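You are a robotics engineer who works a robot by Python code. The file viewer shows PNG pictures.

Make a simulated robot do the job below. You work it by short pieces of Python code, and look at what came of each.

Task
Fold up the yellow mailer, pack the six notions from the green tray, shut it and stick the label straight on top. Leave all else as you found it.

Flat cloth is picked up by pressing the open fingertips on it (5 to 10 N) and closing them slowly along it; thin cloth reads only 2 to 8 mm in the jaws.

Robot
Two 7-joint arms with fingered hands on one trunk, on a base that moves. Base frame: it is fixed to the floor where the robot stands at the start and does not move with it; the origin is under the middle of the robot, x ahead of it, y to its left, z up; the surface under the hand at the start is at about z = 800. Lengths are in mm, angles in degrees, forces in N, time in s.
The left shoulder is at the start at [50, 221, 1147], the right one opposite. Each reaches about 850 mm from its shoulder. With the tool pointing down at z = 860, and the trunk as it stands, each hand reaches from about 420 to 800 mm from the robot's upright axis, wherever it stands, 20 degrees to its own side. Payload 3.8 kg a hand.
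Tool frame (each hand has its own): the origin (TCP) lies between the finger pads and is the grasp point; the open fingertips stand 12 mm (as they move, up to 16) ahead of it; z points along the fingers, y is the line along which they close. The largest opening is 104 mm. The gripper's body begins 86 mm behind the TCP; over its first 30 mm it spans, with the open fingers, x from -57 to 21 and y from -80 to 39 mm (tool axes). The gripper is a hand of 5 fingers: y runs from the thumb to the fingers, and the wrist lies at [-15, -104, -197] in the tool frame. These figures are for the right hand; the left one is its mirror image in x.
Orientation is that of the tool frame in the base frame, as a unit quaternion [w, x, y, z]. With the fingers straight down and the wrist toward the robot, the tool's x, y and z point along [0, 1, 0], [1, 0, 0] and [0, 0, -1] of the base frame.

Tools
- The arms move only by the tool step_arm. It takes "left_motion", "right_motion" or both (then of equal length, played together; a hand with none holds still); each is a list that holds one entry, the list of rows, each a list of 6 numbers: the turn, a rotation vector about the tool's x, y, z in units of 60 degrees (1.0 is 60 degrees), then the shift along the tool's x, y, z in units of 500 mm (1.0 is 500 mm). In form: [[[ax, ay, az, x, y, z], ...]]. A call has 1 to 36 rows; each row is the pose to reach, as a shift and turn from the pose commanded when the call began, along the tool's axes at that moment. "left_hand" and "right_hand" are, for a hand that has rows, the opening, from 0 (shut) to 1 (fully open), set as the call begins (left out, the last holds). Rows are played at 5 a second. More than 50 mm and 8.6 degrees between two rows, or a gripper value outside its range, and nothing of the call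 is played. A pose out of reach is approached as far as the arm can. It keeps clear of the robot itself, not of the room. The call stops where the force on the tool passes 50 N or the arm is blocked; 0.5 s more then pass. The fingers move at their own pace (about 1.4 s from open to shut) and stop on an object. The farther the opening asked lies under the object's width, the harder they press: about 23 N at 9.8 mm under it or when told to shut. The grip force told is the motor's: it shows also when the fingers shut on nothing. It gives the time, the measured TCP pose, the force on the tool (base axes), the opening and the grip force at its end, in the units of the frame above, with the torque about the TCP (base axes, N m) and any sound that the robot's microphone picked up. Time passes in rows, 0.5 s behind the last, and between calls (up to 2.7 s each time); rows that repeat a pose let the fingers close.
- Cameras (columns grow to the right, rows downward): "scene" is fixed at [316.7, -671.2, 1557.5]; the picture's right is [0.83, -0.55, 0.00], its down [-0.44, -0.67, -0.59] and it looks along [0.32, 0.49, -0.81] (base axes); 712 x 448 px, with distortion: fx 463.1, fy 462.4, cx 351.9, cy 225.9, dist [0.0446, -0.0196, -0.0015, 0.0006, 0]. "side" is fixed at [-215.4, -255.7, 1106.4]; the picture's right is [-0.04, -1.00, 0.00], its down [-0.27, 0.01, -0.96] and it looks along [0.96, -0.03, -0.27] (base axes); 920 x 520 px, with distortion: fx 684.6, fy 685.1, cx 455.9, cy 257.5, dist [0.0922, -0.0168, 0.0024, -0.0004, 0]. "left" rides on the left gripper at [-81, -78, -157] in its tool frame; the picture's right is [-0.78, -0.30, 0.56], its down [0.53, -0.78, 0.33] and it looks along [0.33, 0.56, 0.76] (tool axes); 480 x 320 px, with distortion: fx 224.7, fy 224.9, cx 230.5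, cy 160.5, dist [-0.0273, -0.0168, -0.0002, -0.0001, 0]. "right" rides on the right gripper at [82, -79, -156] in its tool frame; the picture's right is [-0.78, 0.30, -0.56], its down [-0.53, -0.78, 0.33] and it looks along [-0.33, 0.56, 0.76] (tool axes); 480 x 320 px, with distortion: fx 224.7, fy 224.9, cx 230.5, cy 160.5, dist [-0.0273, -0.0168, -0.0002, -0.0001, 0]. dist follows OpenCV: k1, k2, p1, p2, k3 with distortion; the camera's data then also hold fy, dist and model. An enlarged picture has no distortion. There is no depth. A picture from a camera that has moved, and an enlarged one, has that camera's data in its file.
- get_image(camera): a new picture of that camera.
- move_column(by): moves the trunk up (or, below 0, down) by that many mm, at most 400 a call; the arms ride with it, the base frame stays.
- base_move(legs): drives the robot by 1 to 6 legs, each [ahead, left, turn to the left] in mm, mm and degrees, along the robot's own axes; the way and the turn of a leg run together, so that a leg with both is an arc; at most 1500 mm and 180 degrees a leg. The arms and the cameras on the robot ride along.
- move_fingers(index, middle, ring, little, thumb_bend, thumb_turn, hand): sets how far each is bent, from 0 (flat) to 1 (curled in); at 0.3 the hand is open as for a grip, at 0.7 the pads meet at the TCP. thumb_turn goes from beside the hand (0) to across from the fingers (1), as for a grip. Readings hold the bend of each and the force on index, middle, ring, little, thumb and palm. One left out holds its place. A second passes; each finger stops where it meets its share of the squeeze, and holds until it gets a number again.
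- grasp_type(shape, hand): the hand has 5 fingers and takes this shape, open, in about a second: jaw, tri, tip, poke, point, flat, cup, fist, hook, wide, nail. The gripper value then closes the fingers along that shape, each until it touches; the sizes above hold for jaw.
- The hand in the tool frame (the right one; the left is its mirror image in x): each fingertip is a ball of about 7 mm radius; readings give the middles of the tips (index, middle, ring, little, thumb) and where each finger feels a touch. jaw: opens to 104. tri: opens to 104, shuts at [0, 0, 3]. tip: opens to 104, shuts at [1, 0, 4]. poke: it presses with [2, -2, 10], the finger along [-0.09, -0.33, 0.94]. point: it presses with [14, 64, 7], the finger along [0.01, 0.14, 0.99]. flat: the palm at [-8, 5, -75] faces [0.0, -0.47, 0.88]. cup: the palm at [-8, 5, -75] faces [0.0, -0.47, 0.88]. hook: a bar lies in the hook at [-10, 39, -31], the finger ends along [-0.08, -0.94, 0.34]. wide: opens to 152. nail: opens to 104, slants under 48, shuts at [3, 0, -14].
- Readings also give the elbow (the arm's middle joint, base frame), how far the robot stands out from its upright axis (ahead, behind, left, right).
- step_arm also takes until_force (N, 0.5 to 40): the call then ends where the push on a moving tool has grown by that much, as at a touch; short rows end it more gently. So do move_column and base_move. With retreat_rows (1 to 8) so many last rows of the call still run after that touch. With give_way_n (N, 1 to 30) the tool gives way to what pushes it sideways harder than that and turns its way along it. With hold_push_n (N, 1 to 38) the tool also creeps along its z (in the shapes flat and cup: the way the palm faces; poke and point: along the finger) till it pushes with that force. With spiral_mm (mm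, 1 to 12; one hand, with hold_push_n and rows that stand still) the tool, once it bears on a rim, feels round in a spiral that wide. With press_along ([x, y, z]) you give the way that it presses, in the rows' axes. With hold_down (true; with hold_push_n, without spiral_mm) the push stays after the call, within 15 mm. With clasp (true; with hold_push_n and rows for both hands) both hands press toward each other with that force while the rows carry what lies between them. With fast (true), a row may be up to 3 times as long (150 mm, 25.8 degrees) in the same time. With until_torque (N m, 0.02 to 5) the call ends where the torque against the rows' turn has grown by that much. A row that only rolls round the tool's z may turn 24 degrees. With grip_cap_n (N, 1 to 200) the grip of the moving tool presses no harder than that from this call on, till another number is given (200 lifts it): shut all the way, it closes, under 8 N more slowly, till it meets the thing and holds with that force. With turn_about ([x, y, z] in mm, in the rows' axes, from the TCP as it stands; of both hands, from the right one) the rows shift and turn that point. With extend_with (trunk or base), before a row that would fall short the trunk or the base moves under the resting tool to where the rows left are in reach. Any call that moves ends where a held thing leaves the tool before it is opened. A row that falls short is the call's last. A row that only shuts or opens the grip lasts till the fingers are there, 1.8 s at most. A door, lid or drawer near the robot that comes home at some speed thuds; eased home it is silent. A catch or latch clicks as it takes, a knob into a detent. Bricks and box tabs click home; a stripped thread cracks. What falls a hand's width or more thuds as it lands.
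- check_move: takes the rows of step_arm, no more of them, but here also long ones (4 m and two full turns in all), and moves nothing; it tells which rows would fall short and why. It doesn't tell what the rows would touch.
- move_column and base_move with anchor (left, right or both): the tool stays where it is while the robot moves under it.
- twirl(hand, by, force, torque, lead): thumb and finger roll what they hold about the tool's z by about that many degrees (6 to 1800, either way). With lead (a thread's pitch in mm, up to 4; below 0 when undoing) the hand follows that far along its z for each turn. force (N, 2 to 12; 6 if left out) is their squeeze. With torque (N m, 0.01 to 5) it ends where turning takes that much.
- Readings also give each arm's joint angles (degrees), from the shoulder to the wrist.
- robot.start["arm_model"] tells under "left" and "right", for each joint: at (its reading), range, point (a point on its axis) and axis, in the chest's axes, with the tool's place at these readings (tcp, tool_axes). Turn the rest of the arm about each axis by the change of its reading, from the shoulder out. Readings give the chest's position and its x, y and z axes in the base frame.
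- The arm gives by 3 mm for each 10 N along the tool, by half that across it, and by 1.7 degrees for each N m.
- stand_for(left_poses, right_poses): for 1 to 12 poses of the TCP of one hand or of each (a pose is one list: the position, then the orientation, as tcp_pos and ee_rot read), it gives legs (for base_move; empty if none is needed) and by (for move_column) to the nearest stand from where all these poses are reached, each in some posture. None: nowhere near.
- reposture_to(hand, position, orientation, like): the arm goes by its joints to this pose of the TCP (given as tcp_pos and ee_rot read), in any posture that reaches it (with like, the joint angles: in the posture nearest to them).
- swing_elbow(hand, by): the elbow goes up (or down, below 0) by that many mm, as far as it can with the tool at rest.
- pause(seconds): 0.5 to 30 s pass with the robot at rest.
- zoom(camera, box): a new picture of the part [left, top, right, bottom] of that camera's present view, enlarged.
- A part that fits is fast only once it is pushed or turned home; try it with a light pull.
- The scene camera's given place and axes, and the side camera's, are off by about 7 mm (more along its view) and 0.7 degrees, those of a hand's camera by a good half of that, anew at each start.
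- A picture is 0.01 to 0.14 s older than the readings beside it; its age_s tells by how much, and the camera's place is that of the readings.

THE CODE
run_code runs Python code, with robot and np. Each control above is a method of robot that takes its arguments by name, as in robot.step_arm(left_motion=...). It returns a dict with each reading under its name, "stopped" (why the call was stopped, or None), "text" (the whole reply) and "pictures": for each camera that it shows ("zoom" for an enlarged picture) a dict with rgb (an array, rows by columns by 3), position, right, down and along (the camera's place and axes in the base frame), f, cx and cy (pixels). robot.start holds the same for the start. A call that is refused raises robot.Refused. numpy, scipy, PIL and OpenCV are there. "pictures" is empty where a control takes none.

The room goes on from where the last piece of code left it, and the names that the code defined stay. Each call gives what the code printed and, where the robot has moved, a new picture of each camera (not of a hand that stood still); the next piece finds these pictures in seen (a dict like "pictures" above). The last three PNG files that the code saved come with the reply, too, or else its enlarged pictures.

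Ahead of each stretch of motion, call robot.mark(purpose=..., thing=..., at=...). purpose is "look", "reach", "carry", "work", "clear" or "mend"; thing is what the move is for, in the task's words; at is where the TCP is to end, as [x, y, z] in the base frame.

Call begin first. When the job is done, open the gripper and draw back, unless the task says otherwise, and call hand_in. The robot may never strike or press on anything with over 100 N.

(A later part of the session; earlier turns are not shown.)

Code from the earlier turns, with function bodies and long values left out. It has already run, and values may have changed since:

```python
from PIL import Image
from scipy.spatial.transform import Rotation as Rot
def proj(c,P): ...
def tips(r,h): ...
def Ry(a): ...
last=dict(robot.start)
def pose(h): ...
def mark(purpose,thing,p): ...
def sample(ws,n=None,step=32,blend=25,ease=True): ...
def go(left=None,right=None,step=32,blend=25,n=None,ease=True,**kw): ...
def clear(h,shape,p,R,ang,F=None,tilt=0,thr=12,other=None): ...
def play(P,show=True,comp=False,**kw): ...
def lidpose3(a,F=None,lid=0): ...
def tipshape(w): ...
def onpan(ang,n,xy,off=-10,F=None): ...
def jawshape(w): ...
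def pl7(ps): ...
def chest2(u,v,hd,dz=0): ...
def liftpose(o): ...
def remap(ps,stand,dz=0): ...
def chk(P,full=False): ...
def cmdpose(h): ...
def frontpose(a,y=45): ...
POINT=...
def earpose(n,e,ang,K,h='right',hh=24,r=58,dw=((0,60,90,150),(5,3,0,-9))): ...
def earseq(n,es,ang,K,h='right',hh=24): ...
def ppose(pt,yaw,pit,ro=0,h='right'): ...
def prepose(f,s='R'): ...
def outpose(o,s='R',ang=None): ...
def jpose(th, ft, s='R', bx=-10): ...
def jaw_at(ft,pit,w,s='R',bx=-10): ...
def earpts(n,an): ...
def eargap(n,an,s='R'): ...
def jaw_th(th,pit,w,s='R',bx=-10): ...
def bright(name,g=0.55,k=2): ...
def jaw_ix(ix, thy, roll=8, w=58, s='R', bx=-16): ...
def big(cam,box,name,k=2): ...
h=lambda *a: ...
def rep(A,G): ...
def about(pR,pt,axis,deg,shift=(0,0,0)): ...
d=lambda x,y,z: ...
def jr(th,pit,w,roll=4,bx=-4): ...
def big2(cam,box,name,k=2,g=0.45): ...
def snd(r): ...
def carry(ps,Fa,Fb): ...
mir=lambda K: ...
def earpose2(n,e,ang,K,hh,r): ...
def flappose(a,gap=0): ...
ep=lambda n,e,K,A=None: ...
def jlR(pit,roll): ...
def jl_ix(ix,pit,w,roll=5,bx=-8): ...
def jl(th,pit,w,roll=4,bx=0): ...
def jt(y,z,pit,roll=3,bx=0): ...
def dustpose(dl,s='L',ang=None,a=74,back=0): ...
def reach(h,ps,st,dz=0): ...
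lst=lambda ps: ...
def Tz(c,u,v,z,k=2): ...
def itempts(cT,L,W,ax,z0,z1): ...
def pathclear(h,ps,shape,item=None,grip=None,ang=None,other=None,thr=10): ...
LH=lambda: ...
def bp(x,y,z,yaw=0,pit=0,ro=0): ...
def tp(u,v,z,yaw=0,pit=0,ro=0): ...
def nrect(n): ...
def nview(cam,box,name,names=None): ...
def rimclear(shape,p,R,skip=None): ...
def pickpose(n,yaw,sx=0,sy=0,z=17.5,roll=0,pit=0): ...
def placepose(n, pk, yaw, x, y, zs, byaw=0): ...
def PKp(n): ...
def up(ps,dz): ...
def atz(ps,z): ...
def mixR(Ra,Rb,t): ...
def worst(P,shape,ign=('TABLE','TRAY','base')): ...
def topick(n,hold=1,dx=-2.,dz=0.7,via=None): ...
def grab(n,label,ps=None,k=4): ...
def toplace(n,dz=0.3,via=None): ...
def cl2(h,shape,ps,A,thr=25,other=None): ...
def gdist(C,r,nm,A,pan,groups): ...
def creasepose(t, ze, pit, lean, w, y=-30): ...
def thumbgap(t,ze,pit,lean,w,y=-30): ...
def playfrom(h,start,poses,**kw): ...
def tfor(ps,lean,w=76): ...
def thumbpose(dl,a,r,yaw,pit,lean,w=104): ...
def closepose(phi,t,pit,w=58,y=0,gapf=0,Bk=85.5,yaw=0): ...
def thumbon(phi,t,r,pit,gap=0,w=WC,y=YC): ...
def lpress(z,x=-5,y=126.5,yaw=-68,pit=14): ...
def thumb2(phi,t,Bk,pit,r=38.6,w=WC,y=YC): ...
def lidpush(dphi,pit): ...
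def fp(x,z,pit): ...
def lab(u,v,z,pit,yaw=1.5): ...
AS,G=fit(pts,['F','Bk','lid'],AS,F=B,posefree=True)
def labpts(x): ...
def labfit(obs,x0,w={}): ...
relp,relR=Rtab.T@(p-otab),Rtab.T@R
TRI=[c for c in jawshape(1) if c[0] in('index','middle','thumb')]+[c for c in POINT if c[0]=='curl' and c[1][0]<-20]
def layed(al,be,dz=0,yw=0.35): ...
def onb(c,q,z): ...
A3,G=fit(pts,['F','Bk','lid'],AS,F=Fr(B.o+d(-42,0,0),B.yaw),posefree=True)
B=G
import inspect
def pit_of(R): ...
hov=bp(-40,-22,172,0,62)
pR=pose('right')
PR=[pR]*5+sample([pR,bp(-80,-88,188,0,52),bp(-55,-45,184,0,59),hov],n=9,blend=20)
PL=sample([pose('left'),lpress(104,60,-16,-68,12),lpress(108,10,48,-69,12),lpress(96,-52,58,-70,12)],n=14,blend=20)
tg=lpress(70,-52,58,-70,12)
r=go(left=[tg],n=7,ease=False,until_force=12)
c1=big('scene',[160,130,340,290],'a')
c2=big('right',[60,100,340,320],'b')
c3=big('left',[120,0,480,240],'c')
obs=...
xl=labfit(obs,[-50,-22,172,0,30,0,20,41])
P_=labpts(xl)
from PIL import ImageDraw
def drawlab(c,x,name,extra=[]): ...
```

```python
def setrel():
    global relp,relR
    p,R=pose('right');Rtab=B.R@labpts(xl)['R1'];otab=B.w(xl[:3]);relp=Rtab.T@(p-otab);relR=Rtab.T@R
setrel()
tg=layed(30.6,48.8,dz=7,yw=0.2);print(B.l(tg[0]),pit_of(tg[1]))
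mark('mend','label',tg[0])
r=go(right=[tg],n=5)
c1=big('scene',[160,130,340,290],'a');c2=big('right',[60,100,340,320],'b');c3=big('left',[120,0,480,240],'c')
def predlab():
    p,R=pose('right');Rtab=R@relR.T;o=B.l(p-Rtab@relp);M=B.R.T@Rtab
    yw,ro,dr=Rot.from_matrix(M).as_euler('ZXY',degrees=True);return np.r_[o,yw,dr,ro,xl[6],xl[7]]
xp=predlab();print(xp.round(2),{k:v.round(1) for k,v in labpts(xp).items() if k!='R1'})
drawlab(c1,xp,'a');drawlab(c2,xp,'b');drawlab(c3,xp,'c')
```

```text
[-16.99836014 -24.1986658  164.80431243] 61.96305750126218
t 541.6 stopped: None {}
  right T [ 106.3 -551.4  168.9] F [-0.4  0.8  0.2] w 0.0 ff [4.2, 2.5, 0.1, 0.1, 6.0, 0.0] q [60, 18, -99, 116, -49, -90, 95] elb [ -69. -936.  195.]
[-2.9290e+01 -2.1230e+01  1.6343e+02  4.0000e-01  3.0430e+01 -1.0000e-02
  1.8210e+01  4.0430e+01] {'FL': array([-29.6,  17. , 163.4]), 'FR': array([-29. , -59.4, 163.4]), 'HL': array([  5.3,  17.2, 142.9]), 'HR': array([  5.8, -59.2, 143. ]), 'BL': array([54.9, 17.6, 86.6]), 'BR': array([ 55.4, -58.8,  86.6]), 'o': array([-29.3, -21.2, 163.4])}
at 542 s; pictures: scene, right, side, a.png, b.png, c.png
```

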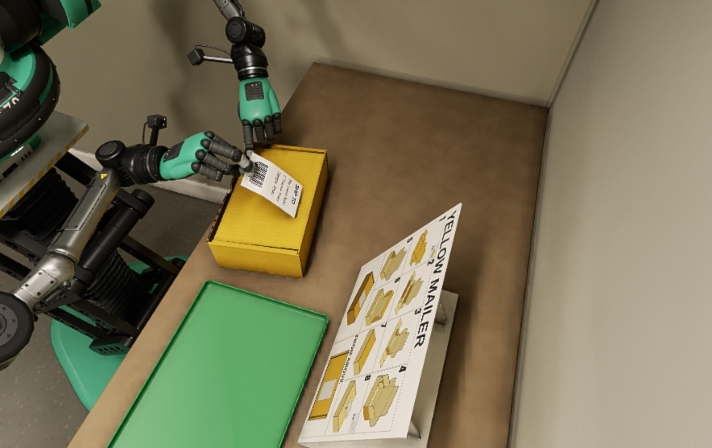

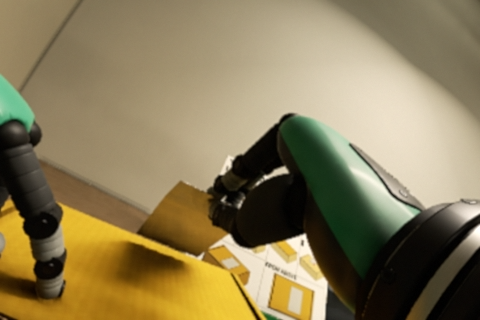

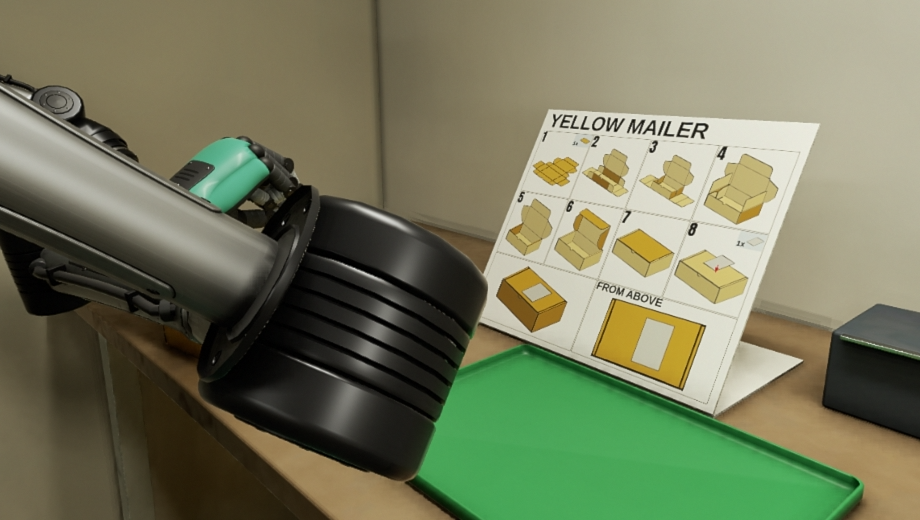

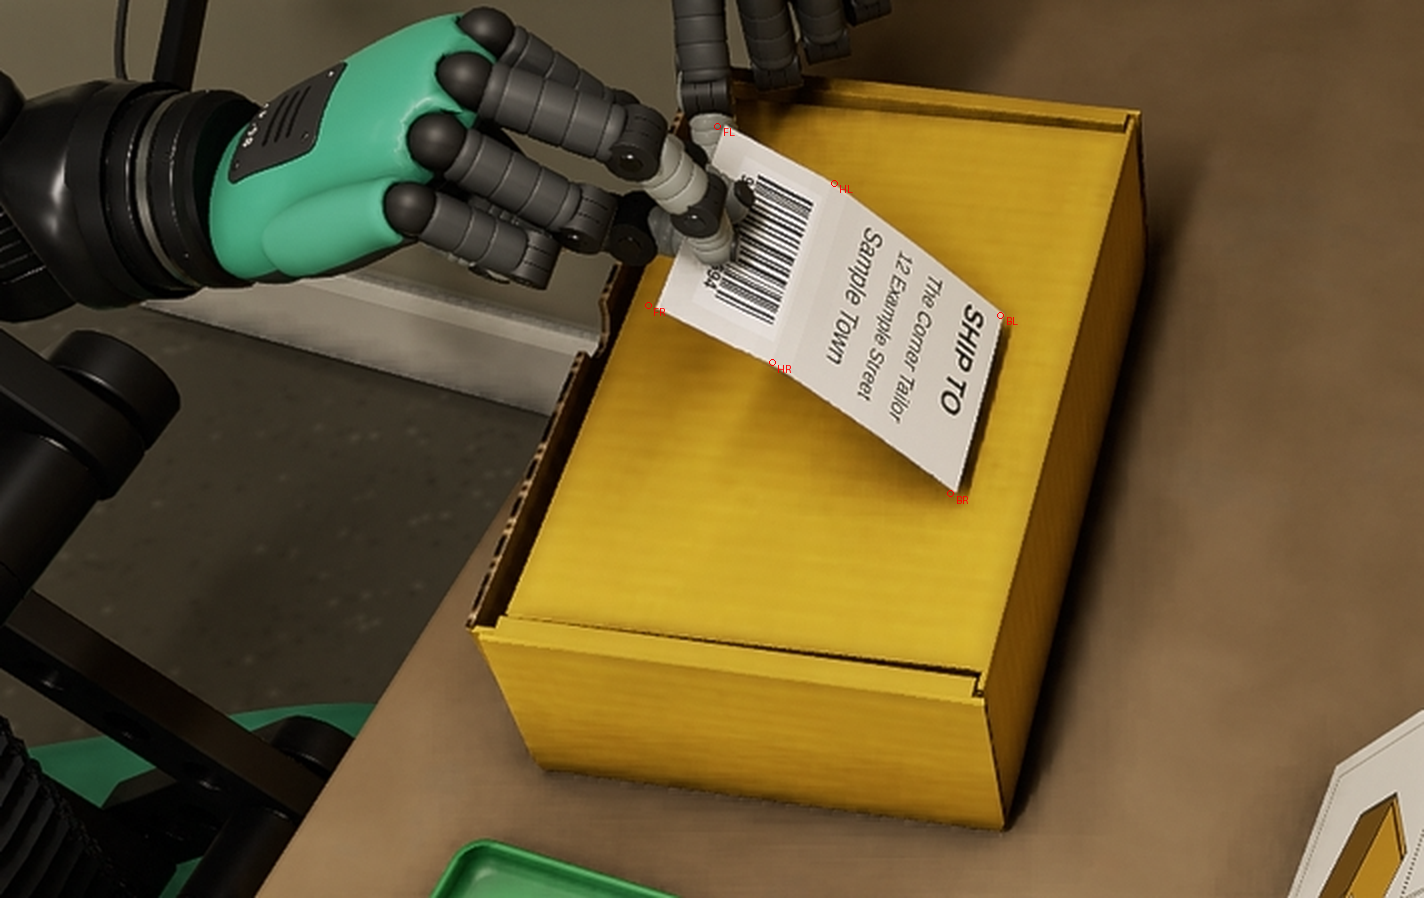

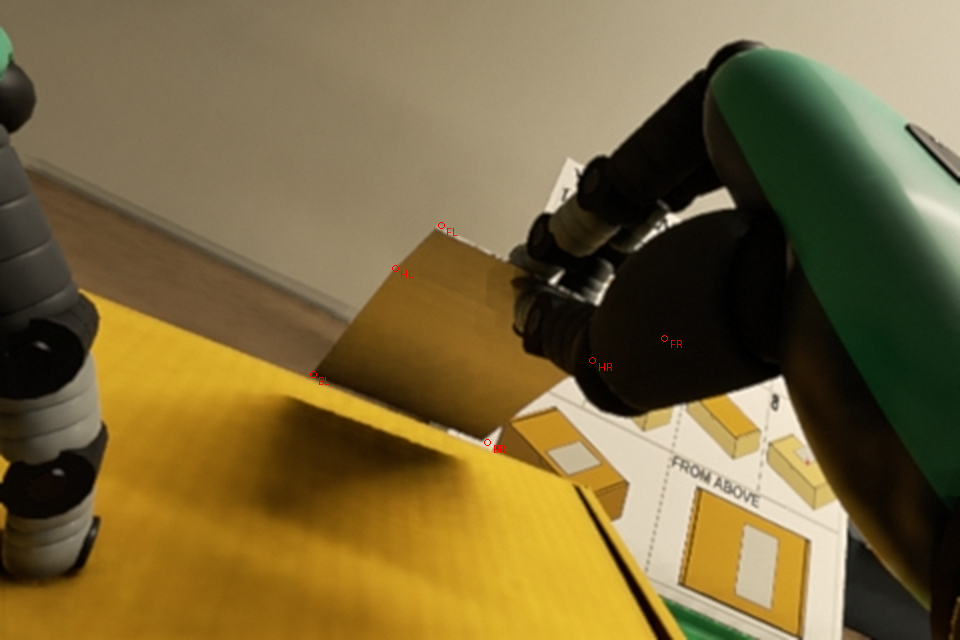

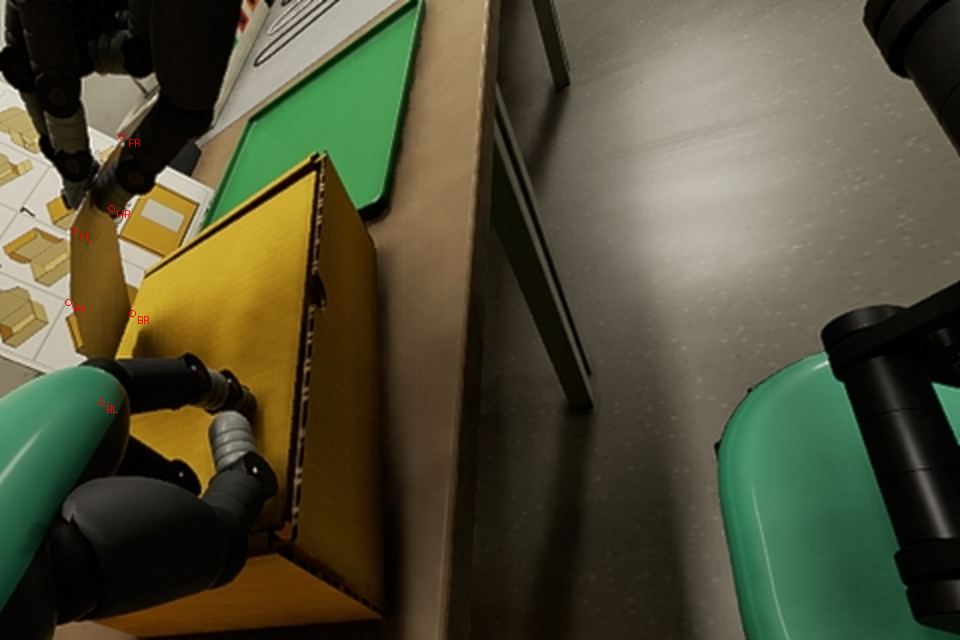

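```python
c1=big('scene',[200,140,310,230],'a');c2=big('right',[130,160,260,270],'b');c3=big('left',[110,20,220,150],'c')
print(last['right_touch'],last['right_fingertips'])
```

```text
[[7.1, -4.2, 3.1], [-10.4, -4.5, 1.2], None, None, [1.0, -4.7, 2.8]] [[8.5, -0.1, 3.6], [-8.7, 2.3, 2.7], [-25.0, -3.8, -65.1], [-37.2, -5.9, -70.5], [0.5, -9.9, 2.2]]
at 542 s; pictures: a.png, b.png, c.png
```

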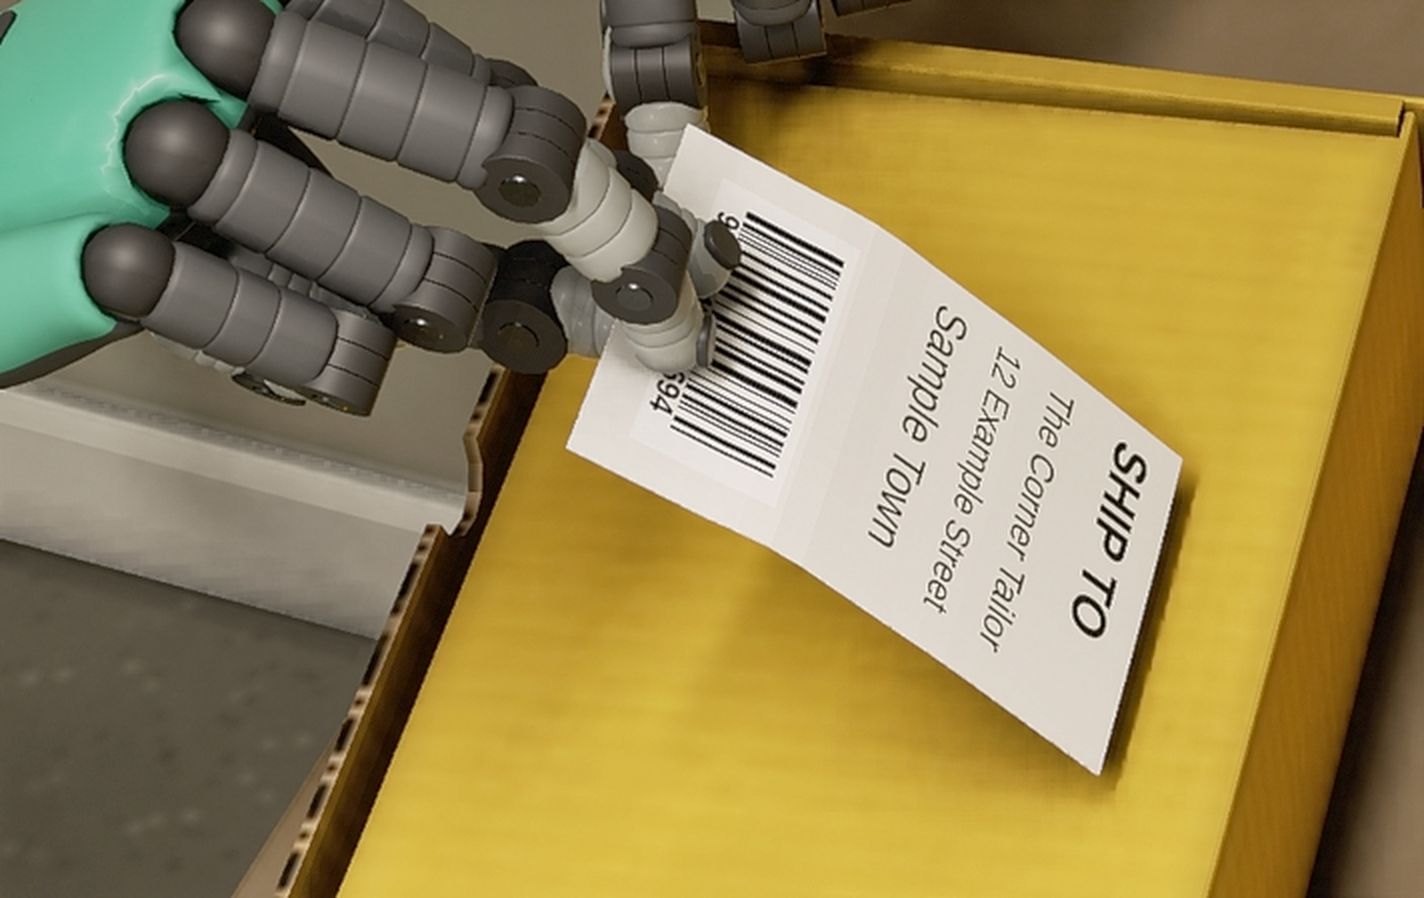

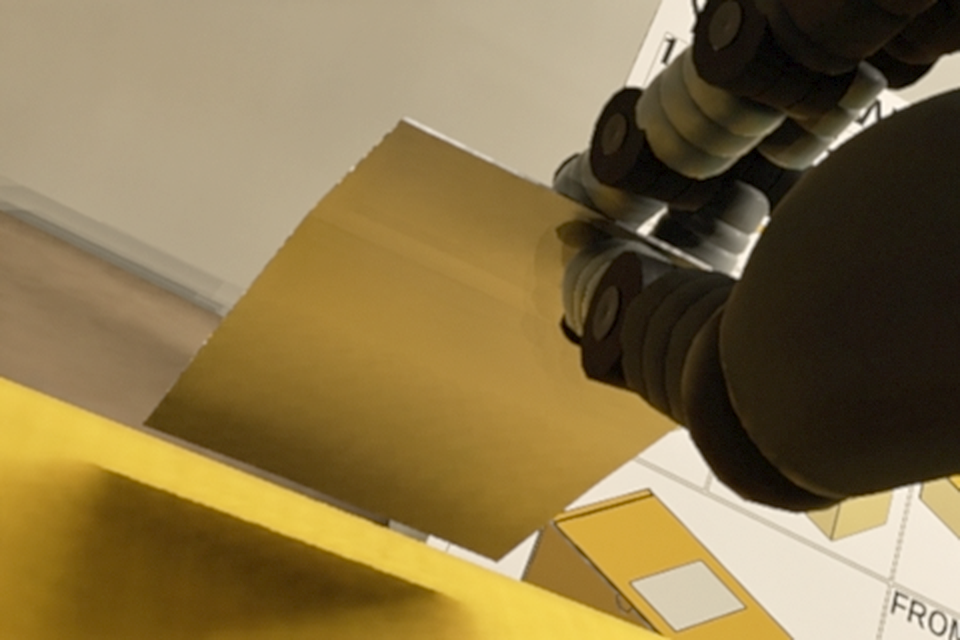

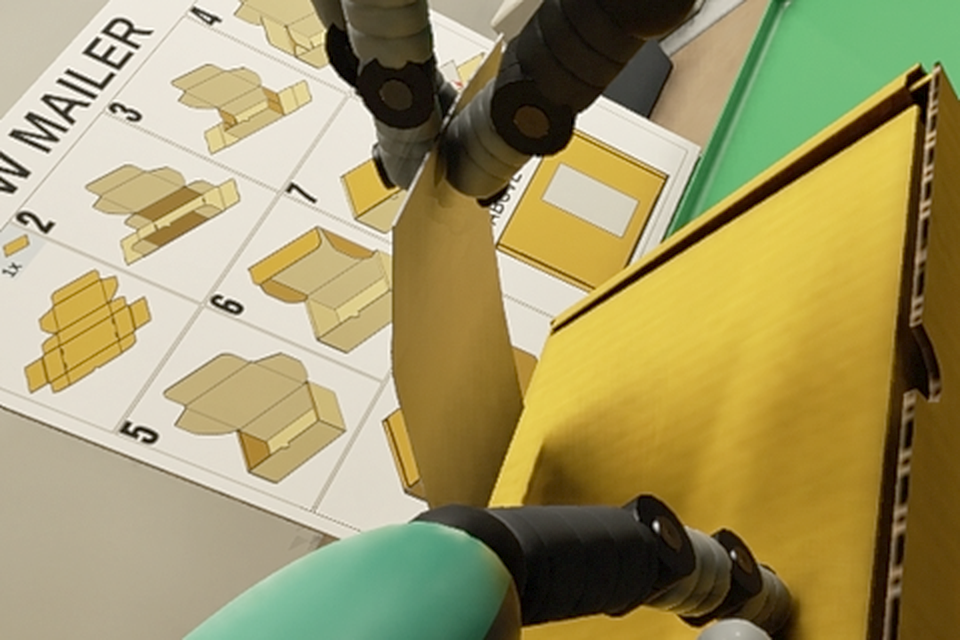

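```python
obs=[(c1,'FL',h(689,124),1),(c1,'FR',h(566,445),1),(c1,'HL',h(886,226),.4),(c1,'HR',h(789,553),.4),(c1,'BL',h(1182,460),1),(c1,'BR',h(1099,773),1),
     (c2,'FL',h(403,119),1),(c2,'BL',h(144,424),1),(c2,'BR',h(496,561),1),(c3,'FR',h(504,34),.5),(c3,'FL',h(394,228),.5)]
xl=labfit(obs,xp);print({k:v.round(1) for k,v in labpts(xl).items() if k!='R1'})
setrel();print(relp)
print(B.l(pose('right')[0]),B.l(tips(last,'right')).round(1))
# check the box frame against the lid's corners
for q,z in [((1401,135),77),]:
    print(onb(c1,q,z))
c0=big('scene',[160,130,340,290],'a')
for n,q,z in[('back-right lid',(976,674),77.5),('back-left',(1126,133),77.5),('front-right lid',(507,614),73),('wall FR top',(498,617),81),('wall BR top',(978,674),81)]:
    print(n,onb(c0,q,z).round(1))
for al,be in[(30.4,48),(34,25),(38,-1)]:
    ps=layed(al,be);print(B.l(ps[0]).round(1),round(pit_of(ps[1]),1),cl2('right',TRI,ps,AS,15))
```

```text
[-2.7430e+01 -2.0860e+01  1.6301e+02  8.4000e-01  3.0660e+01  6.0000e-02
  1.8510e+01  4.0780e+01] [-1.0, 0.2, -0.2, 0.1, 0.4, 0.0, -0.2, -0.4, 0.3, -0.0, 0.0, 0.7, 0.5, -0.7, -0.9, -0.4, 0.8, 0.2, -0.7, 0.8, 0.3, 1.2, -0.0]
{'FL': array([-28. ,  17.3, 163. ]), 'FR': array([-26.9, -59.1, 163. ]), 'HL': array([  7.1,  17.9, 142.3]), 'HR': array([  8.2, -58.5, 142.2]), 'BL': array([55.9, 18.6, 85.7]), 'BR': array([ 57.1, -57.7,  85.6]), 'o': array([-27.4, -20.9, 163. ])}
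[ 5.17847464 -4.0455491   6.43311419]
[-19.63360037 -24.79927142 165.9       ] [[-16.8 -16.1 164.7]
 [-15.9 -33.4 166.1]
 [-77.9 -53.7 191.2]
 [-83.3 -66.2 191. ]
 [-22.4 -23.7 156.2]]
[ 78.60631665 118.56509171  77.        ]
back-right lid [  76.7 -119.6   77.5]
back-left [ 78.7 117.4  77.5]
front-right lid [ -76.1 -117.1   73. ]
wall FR top [ -74.9 -123.7   81. ]
wall BR top [  78.  -121.8   81. ]
[-19.8 -24.8 157.4] 62.4 {}
[-36.  -24.9 135.1] 58.8 {}
[-41.2 -24.9 104. ] 54.8 {'lid:thumb': 14.0}
at 542 s; pictures: a.png
```

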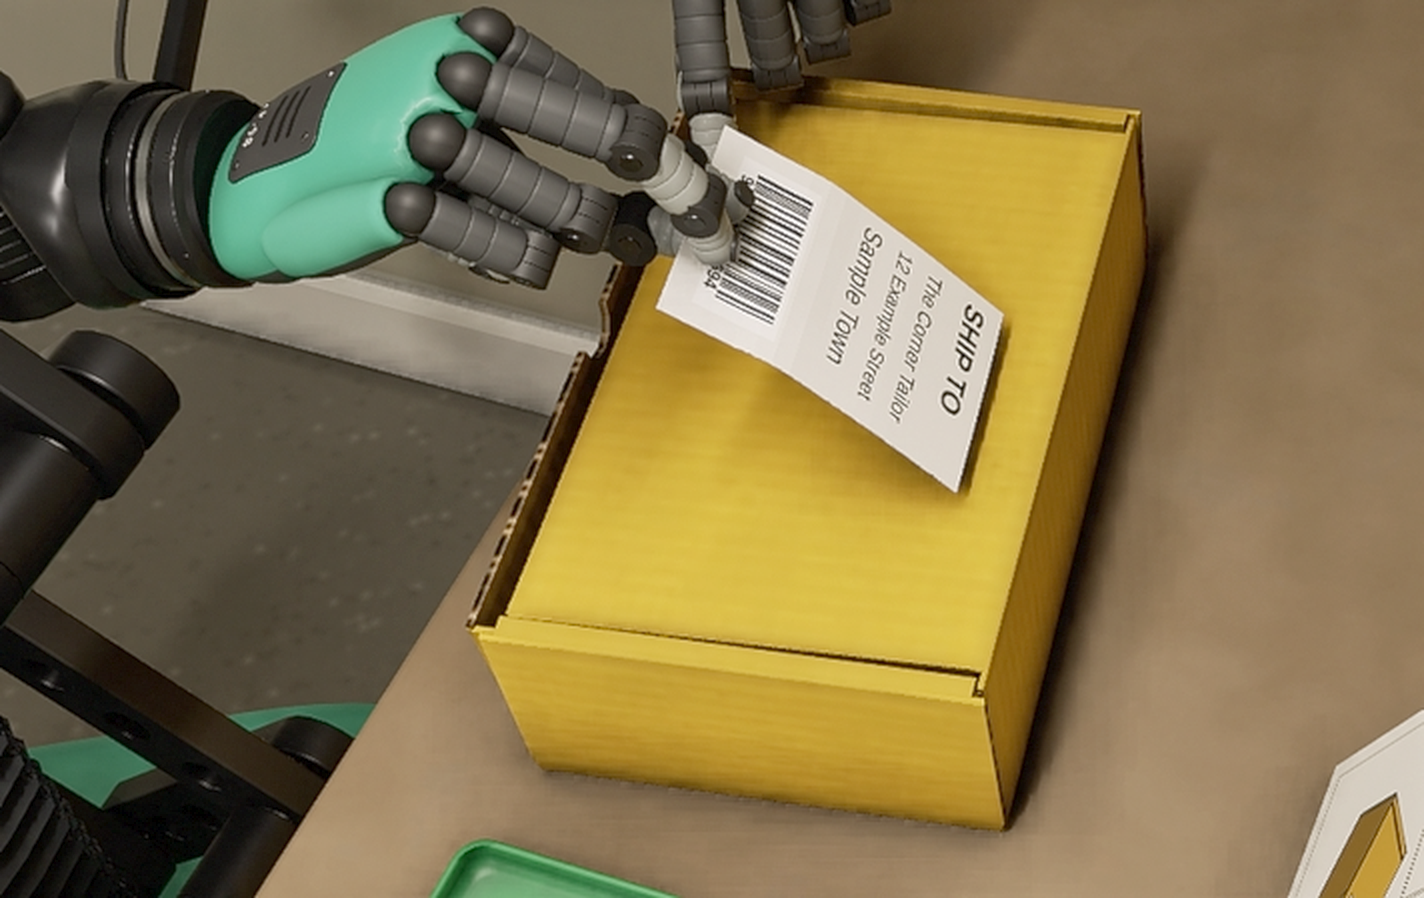

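```python
ZF=78.0
arc=[layed(30.6,49.1,dz=4,yw=0.1),layed(30.6,49.1,dz=0.3,yw=0)]
for s in np.linspace(0,1,13)[1:]:
    e=s*s*(3-2*s)*.5+s*.5
    arc.append(layed(30.6+6.4*e,49.1-50.3*e,dz=0,yw=0))
mark('mend','label',arc[-1][0])
r=play({'right':arc})
print(B.l(pose('right')[0]),B.l(arc[-1][0]),B.l(tips(last,'right')).round(1))
c1=big('scene',[160,130,340,290],'a');c2=big('right',[60,100,340,320],'b');c3=big('left',[120,0,480,240],'c')
```

```text
t 544.9 stopped: None {}
  right T [  84.8 -552.7  104.6] F [-0.8 -0.3 -0.4] w 0.0 ff [4.3, 2.3, 0.0, 0.1, 6.5, 0.1] q [55, 18, -102, 113, -49, -92, 98] elb [ -85. -930.  176.]
[-41.02893694 -22.55437211 101.6       ] [-41.66477478 -24.3455491  102.9982289 ] [[ -37.6  -14.   100.9]
 [ -36.6  -31.3  100.8]
 [ -96.6  -50.4  133.5]
 [-102.1  -62.7  134. ]
 [ -43.8  -20.8   91.7]]
at 545 s; pictures: scene, right, left, side, a.png, b.png, c.png
```

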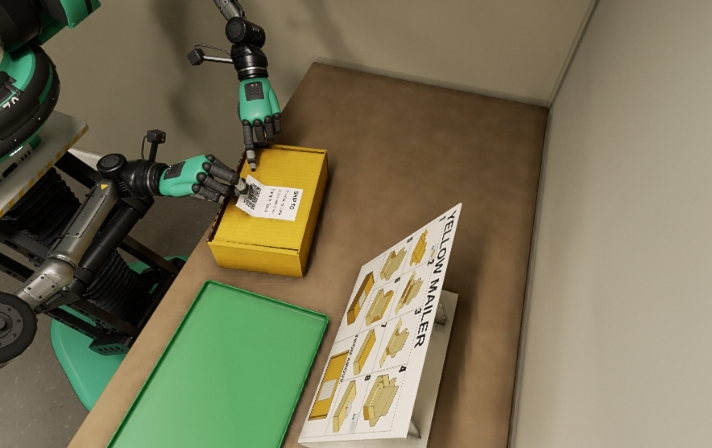

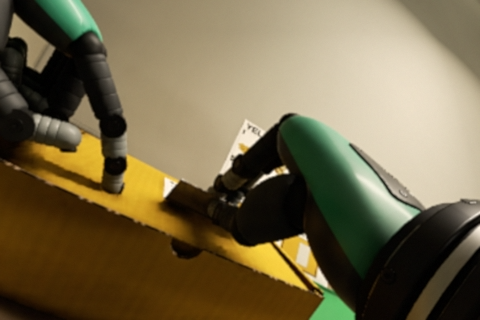

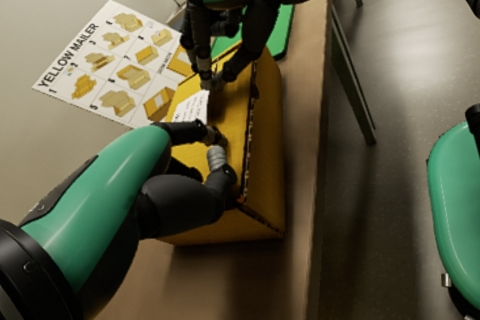

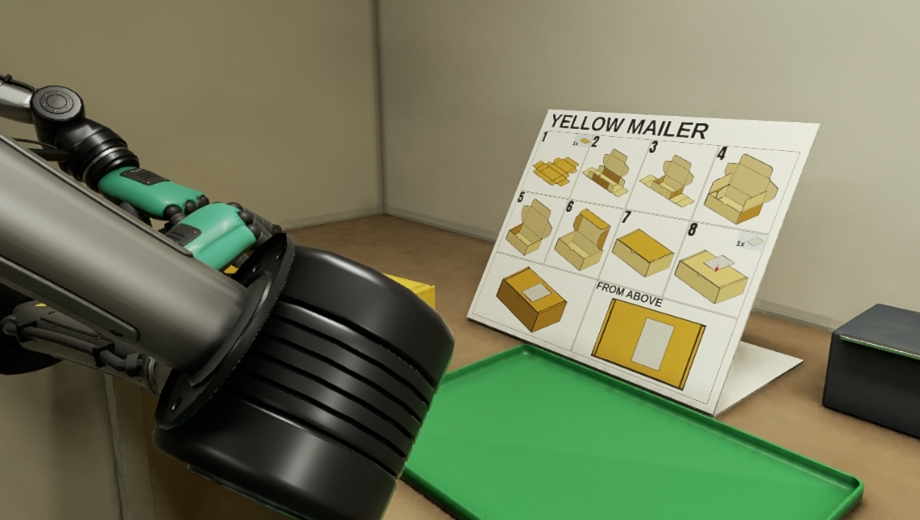

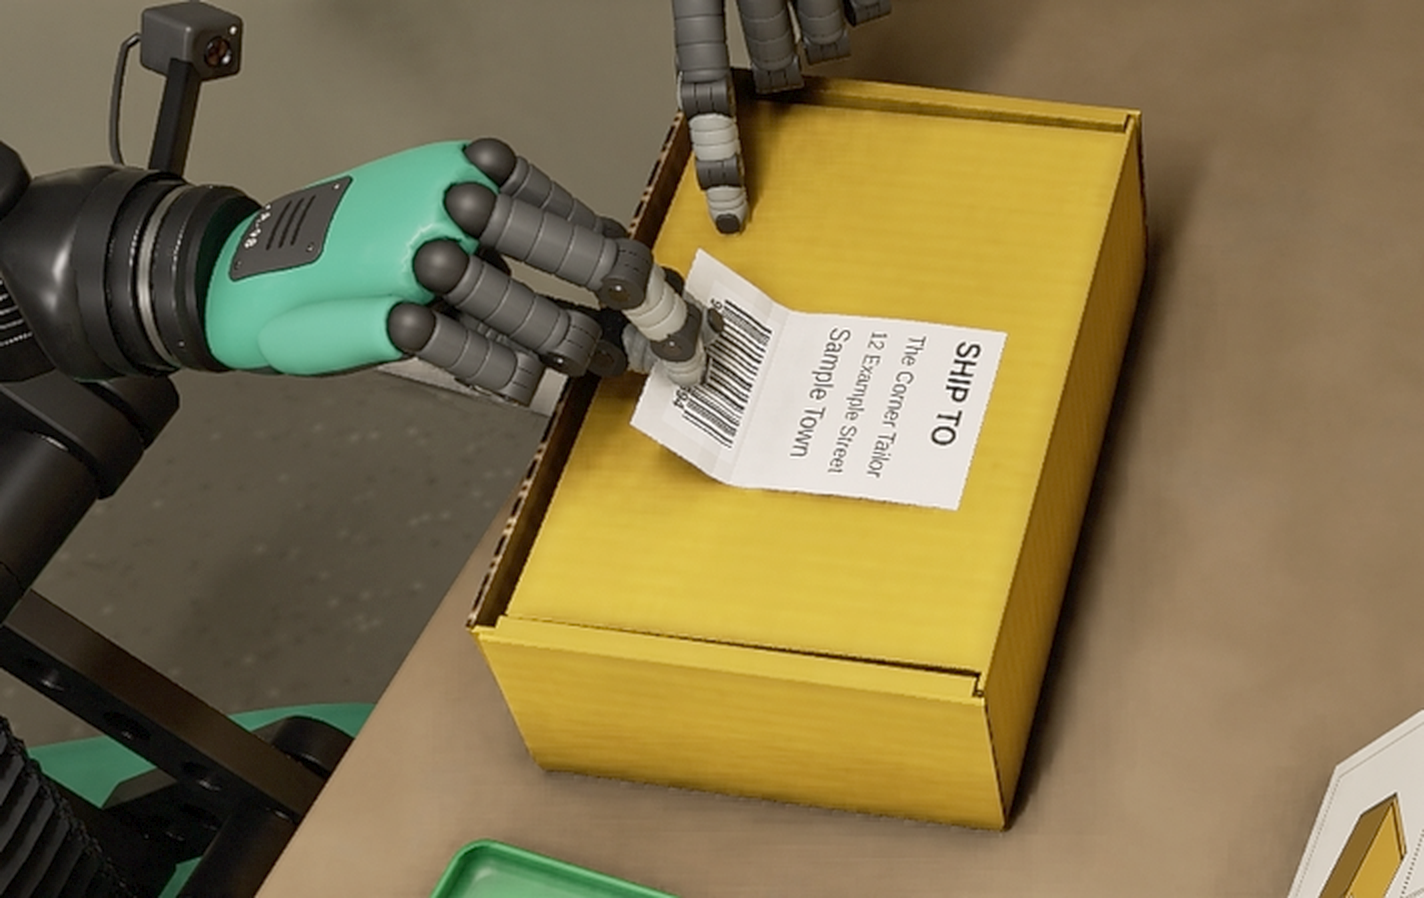

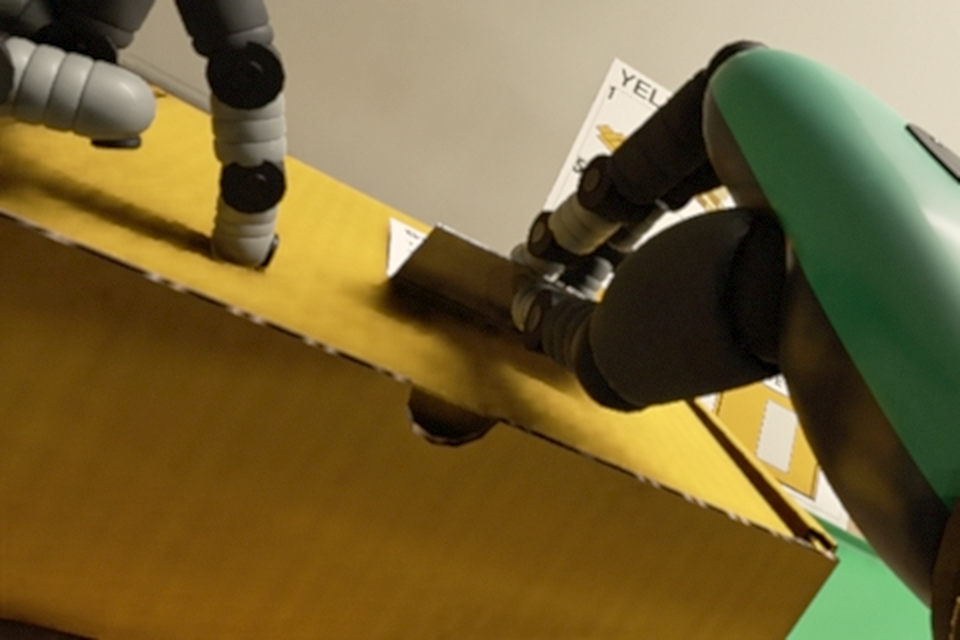

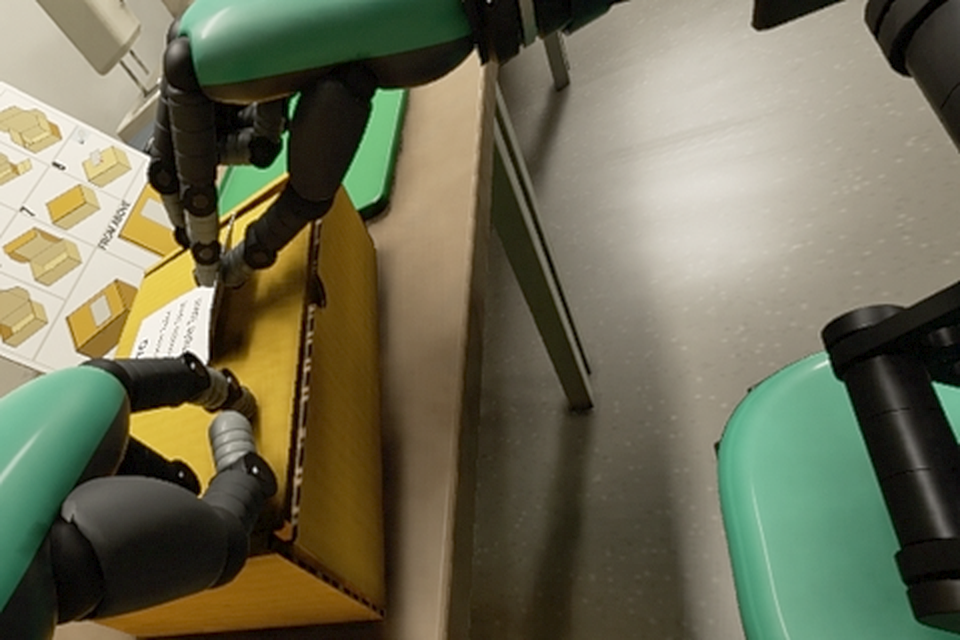

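```python
c1=big('scene',[225,165,315,225],'a')
c0=big('scene',[160,130,340,290],'b')
for n,q,z in[('BL',(1006,333),77.7),('BR',(958,510),77.7),('HL',(792,311),76),('HR',(731,486),76)]:
    print(n,onb(c0,q,z).round(1))
```

```text
BL [56.2 17.4 77.7]
BR [ 57.  -58.7  77.7]
HL [-19.1  17.4  76. ]
HR [-18.9 -59.2  76. ]
at 545 s; pictures: a.png, b.png
```

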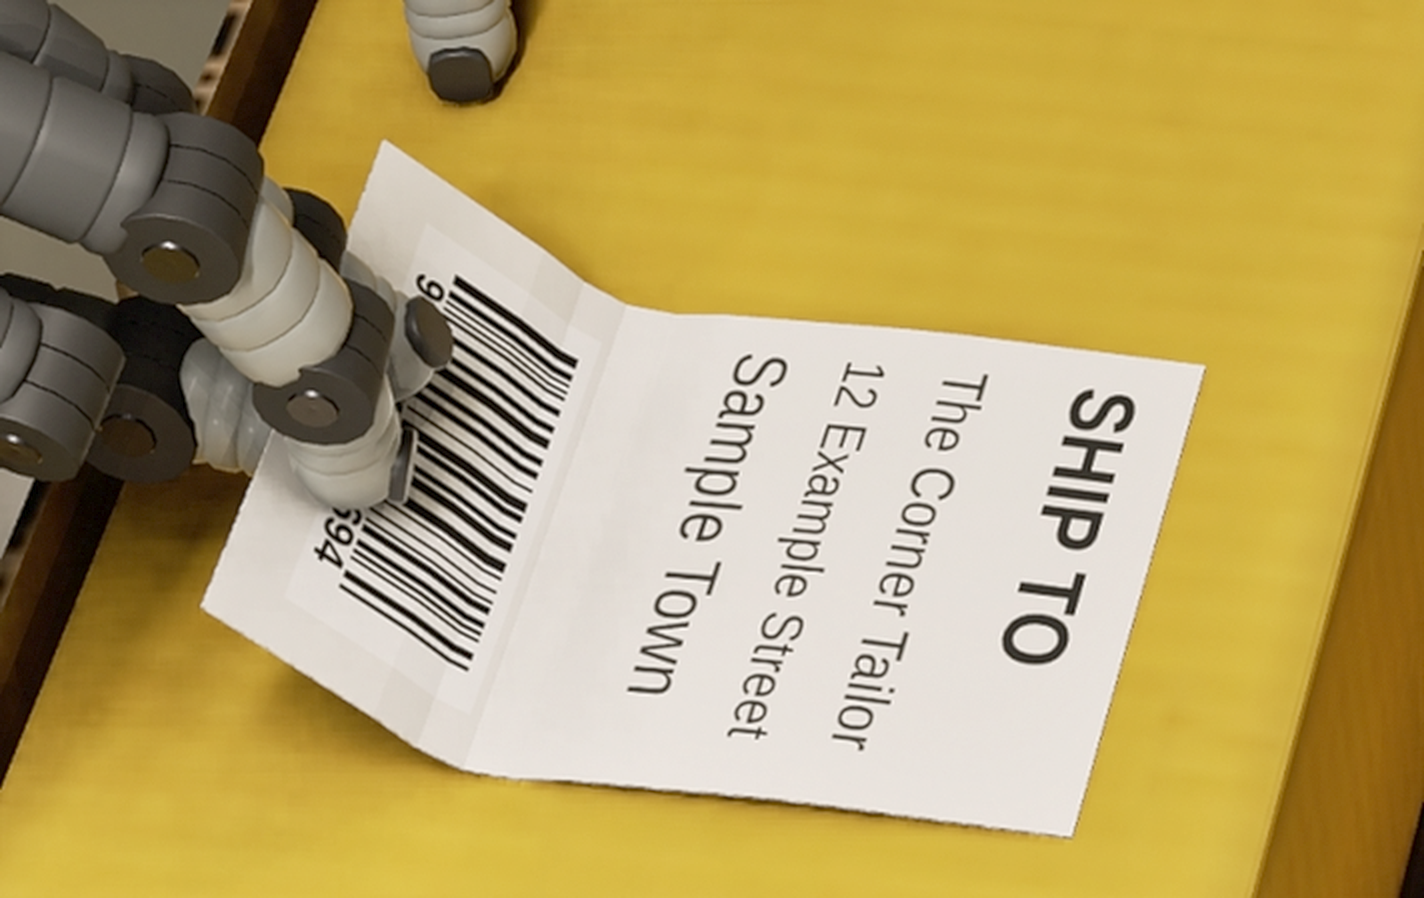

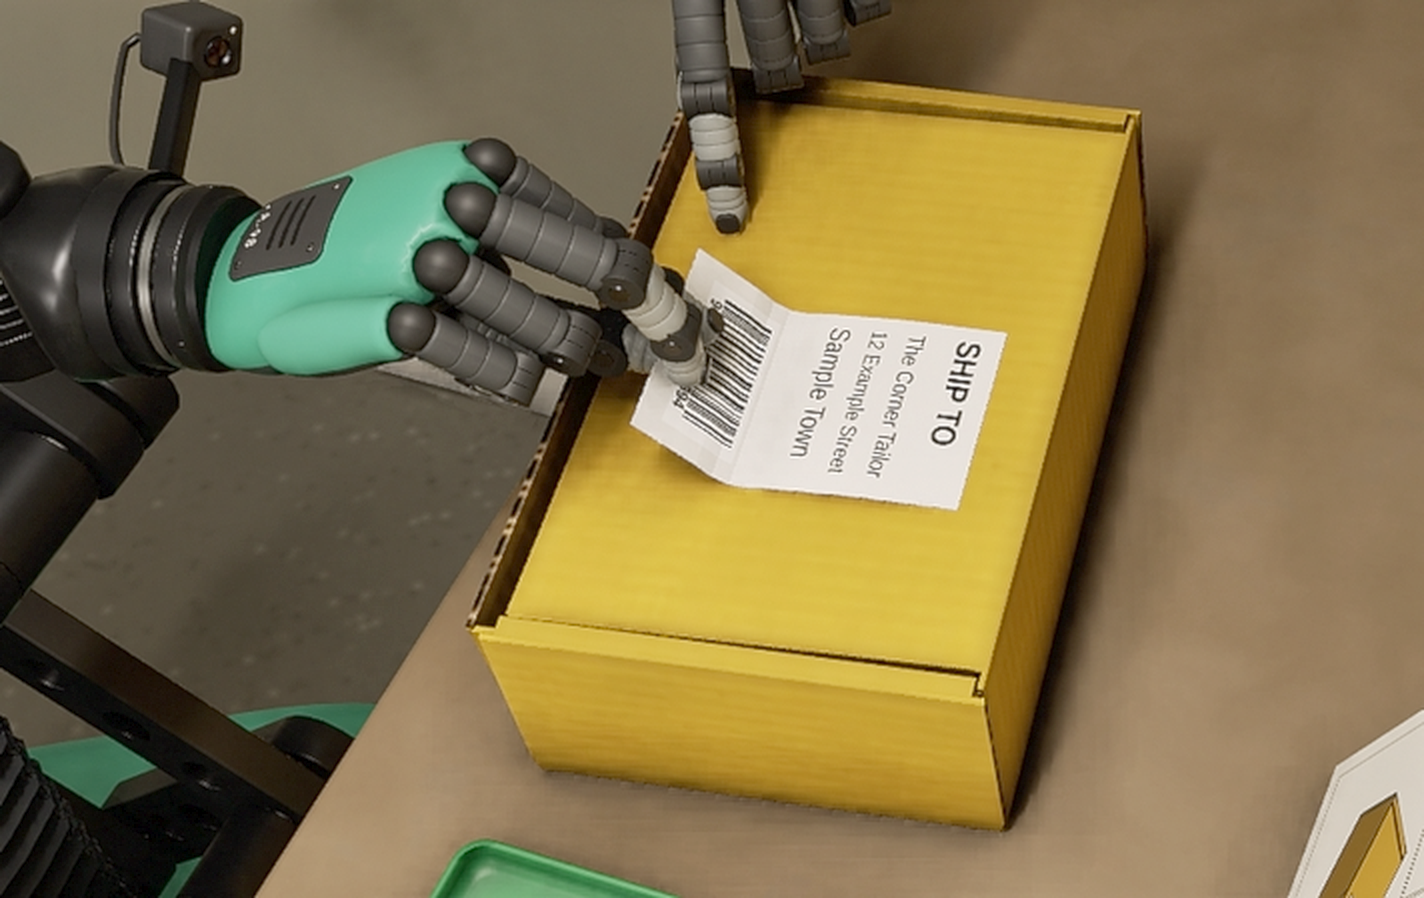

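```python
def trishape(w):
    return [s for s in jawshape(w) if s[0] in('index','thumb','middle')]+[s for s in TRI if s[0]=='curl']
R_lay=pose('right')[1];p0=pit_of(R_lay);print(p0)
def rthumb(x,z,pit,ty=-16.7,y=-20.8):
    R=B.R@Ry(p0-pit)@B.R.T@R_lay;return (B.w([x,y,z])-R@np.array([0.3,ty,3.0]),R)
print(pit_of(rthumb(0,0,5)[1]))
for L in [lpress(80,24,4,-85,16),lpress(80,30,2,-80,20),lpress(80,36,-4,-80,18),lpress(80,40,-10,-75,16)]:
    print([clear('right',trishape(17),*rthumb(x,z,pt),AS,other=('left',POINT,*L)).get('HAND') for x,z,pt in[(-46,88,45),(-50,86,25),(-53,85,5),(-60,85,0)]],cl2('left',POINT,L,AS,14))
for x,z,pt in[(-46,88,45),(-50,86,25),(-53,85,5),(-60,85,0),(-72,88,0)]:
    ps=rthumb(x,z,pt);print(B.l(ps[0]).round(1),B.l(ps[0]+ps[1]@np.array([8.8,13,4.3])).round(1),B.l(ps[0]+ps[1]@np.array([-8.5,13.6,3.4])).round(1),clear('right',trishape(17),*ps,AS,F=B))
chk({'right':[rthumb(x,z,pt) for x,z,pt in[(-46,88,45),(-50,86,25),(-53,85,5),(-60,85,0),(-72,88,0)]],'left':[lpress(100,-30,45,-72,13),lpress(100,20,10,-80,18)]+[lpress(78,30,2,-80,20)]*3});
```

```text
55.71182373653441
4.999999999999996
[None, None, (29.9, 'index', 'index'), None] {'Bk:curl': 12.0, 'lid:curl': 11.0, 'lid:index': -4.0, 'lid:thumb': 11.0}
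[None, None, None, None] {'Bk:curl': 9.0, 'lid:curl': 7.0, 'lid:index': -4.0, 'lid:thumb': 8.0}
[None, None, None, None] {'Bk:curl': 11.0, 'lid:curl': 9.0, 'lid:index': -4.0, 'lid:thumb': 9.0}
[None, None, None, None] {'Bk:curl': 12.0, 'lid:curl': 11.0, 'lid:index': -5.0, 'lid:thumb': 10.0}
[-36.3 -22.  101.9] [-24.1 -13.6 108.6] [-24.3 -31.  108.5] {'lid': (7.2, 'thumb')}
[-36.1 -22.   95.7] [-22.3 -13.6  97.8] [-22.6 -31.   97.8] {'lid': (5.1, 'thumb')}
[-36.7 -22.   89.4] [-23.  -13.6  86.7] [-23.2 -31.   86.7] {'lid': (3.8, 'middle')}
[-43.3 -22.   87.9] [-29.9 -13.6  84. ] [-30.1 -31.   84.1] {'lid': (1.3, 'middle')}
[-55.3 -22.   90.9] [-41.9 -13.6  87. ] [-42.1 -31.   87.1] {'F': (9.8, 'thumb'), 'lid': (4.8, 'middle'), 'tuck': (9.9, 'thumb')}
every row is in reach
at 545 s; pictures: scene, side
```

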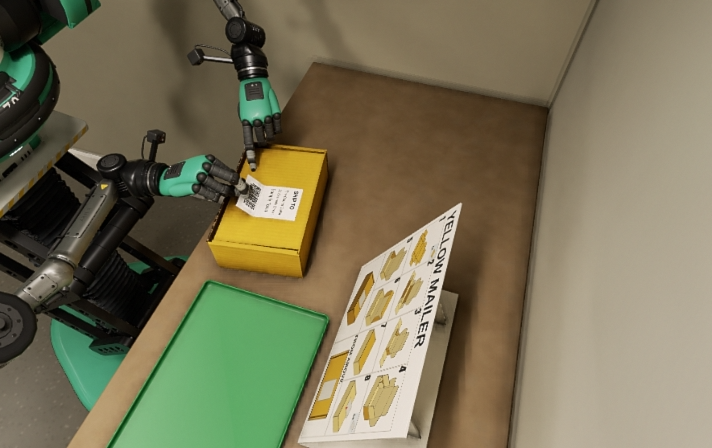

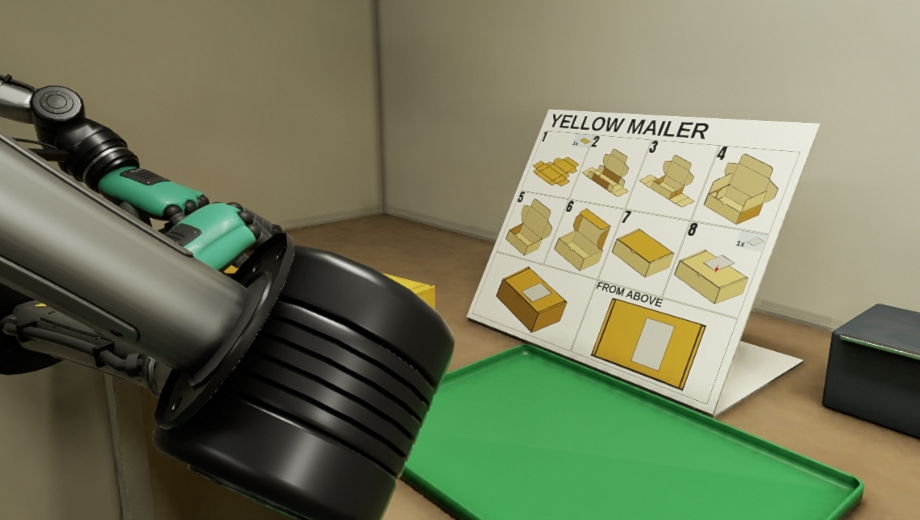

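```python
tg=lpress(86,20,-6,-80,13)
mark('work','label',tg[0])
r=go(left=[lpress(97,-50,57,-71,12),lpress(102,0,38,-77,13),lpress(98,19,-2,-80,13),tg],n=9,blend=12,comp=True)
print(B.l(tips(last,'left'))[0].round(1))
pL=pose('left');dn=[float(x) for x in pL[1].T@np.array([0,0,-1.])]
r=play({'left':[pL]*5},hold_push_n=14,hold_down=True,press_along=dn)
print(B.l(tips(last,'left'))[0].round(1),snd(r))
c1=big('scene',[160,130,340,290],'a');c2=big('right',[60,100,340,320],'b');c3=big('left',[200,0,480,240],'c')
```

```text
t 547.1 stopped: None {}
  left T [ 133.9 -461.2   74.2] F [-0.5  0.2  0.5] w 0.1 ff [0.0, 0.0, 0.0, 0.0, 0.0, 0.0] q [46, 66, -50, 105, 107, -51, -52] elb [-192. -171.  274.]
[18.5 -2.2 84. ]
t 548.6 stopped: None {}
  left T [ 133.4 -461.5   66.6] F [-2.   6.1 12.5] w 0.1 ff [12.3, 0.0, 0.1, 0.1, 0.0, 0.1] q [44, 66, -49, 104, 109, -50, -55] elb [-191. -171.  270.]
[19.6 -4.9 80.8] []
at 549 s; pictures: scene, left, side, a.png, b.png, c.png
```

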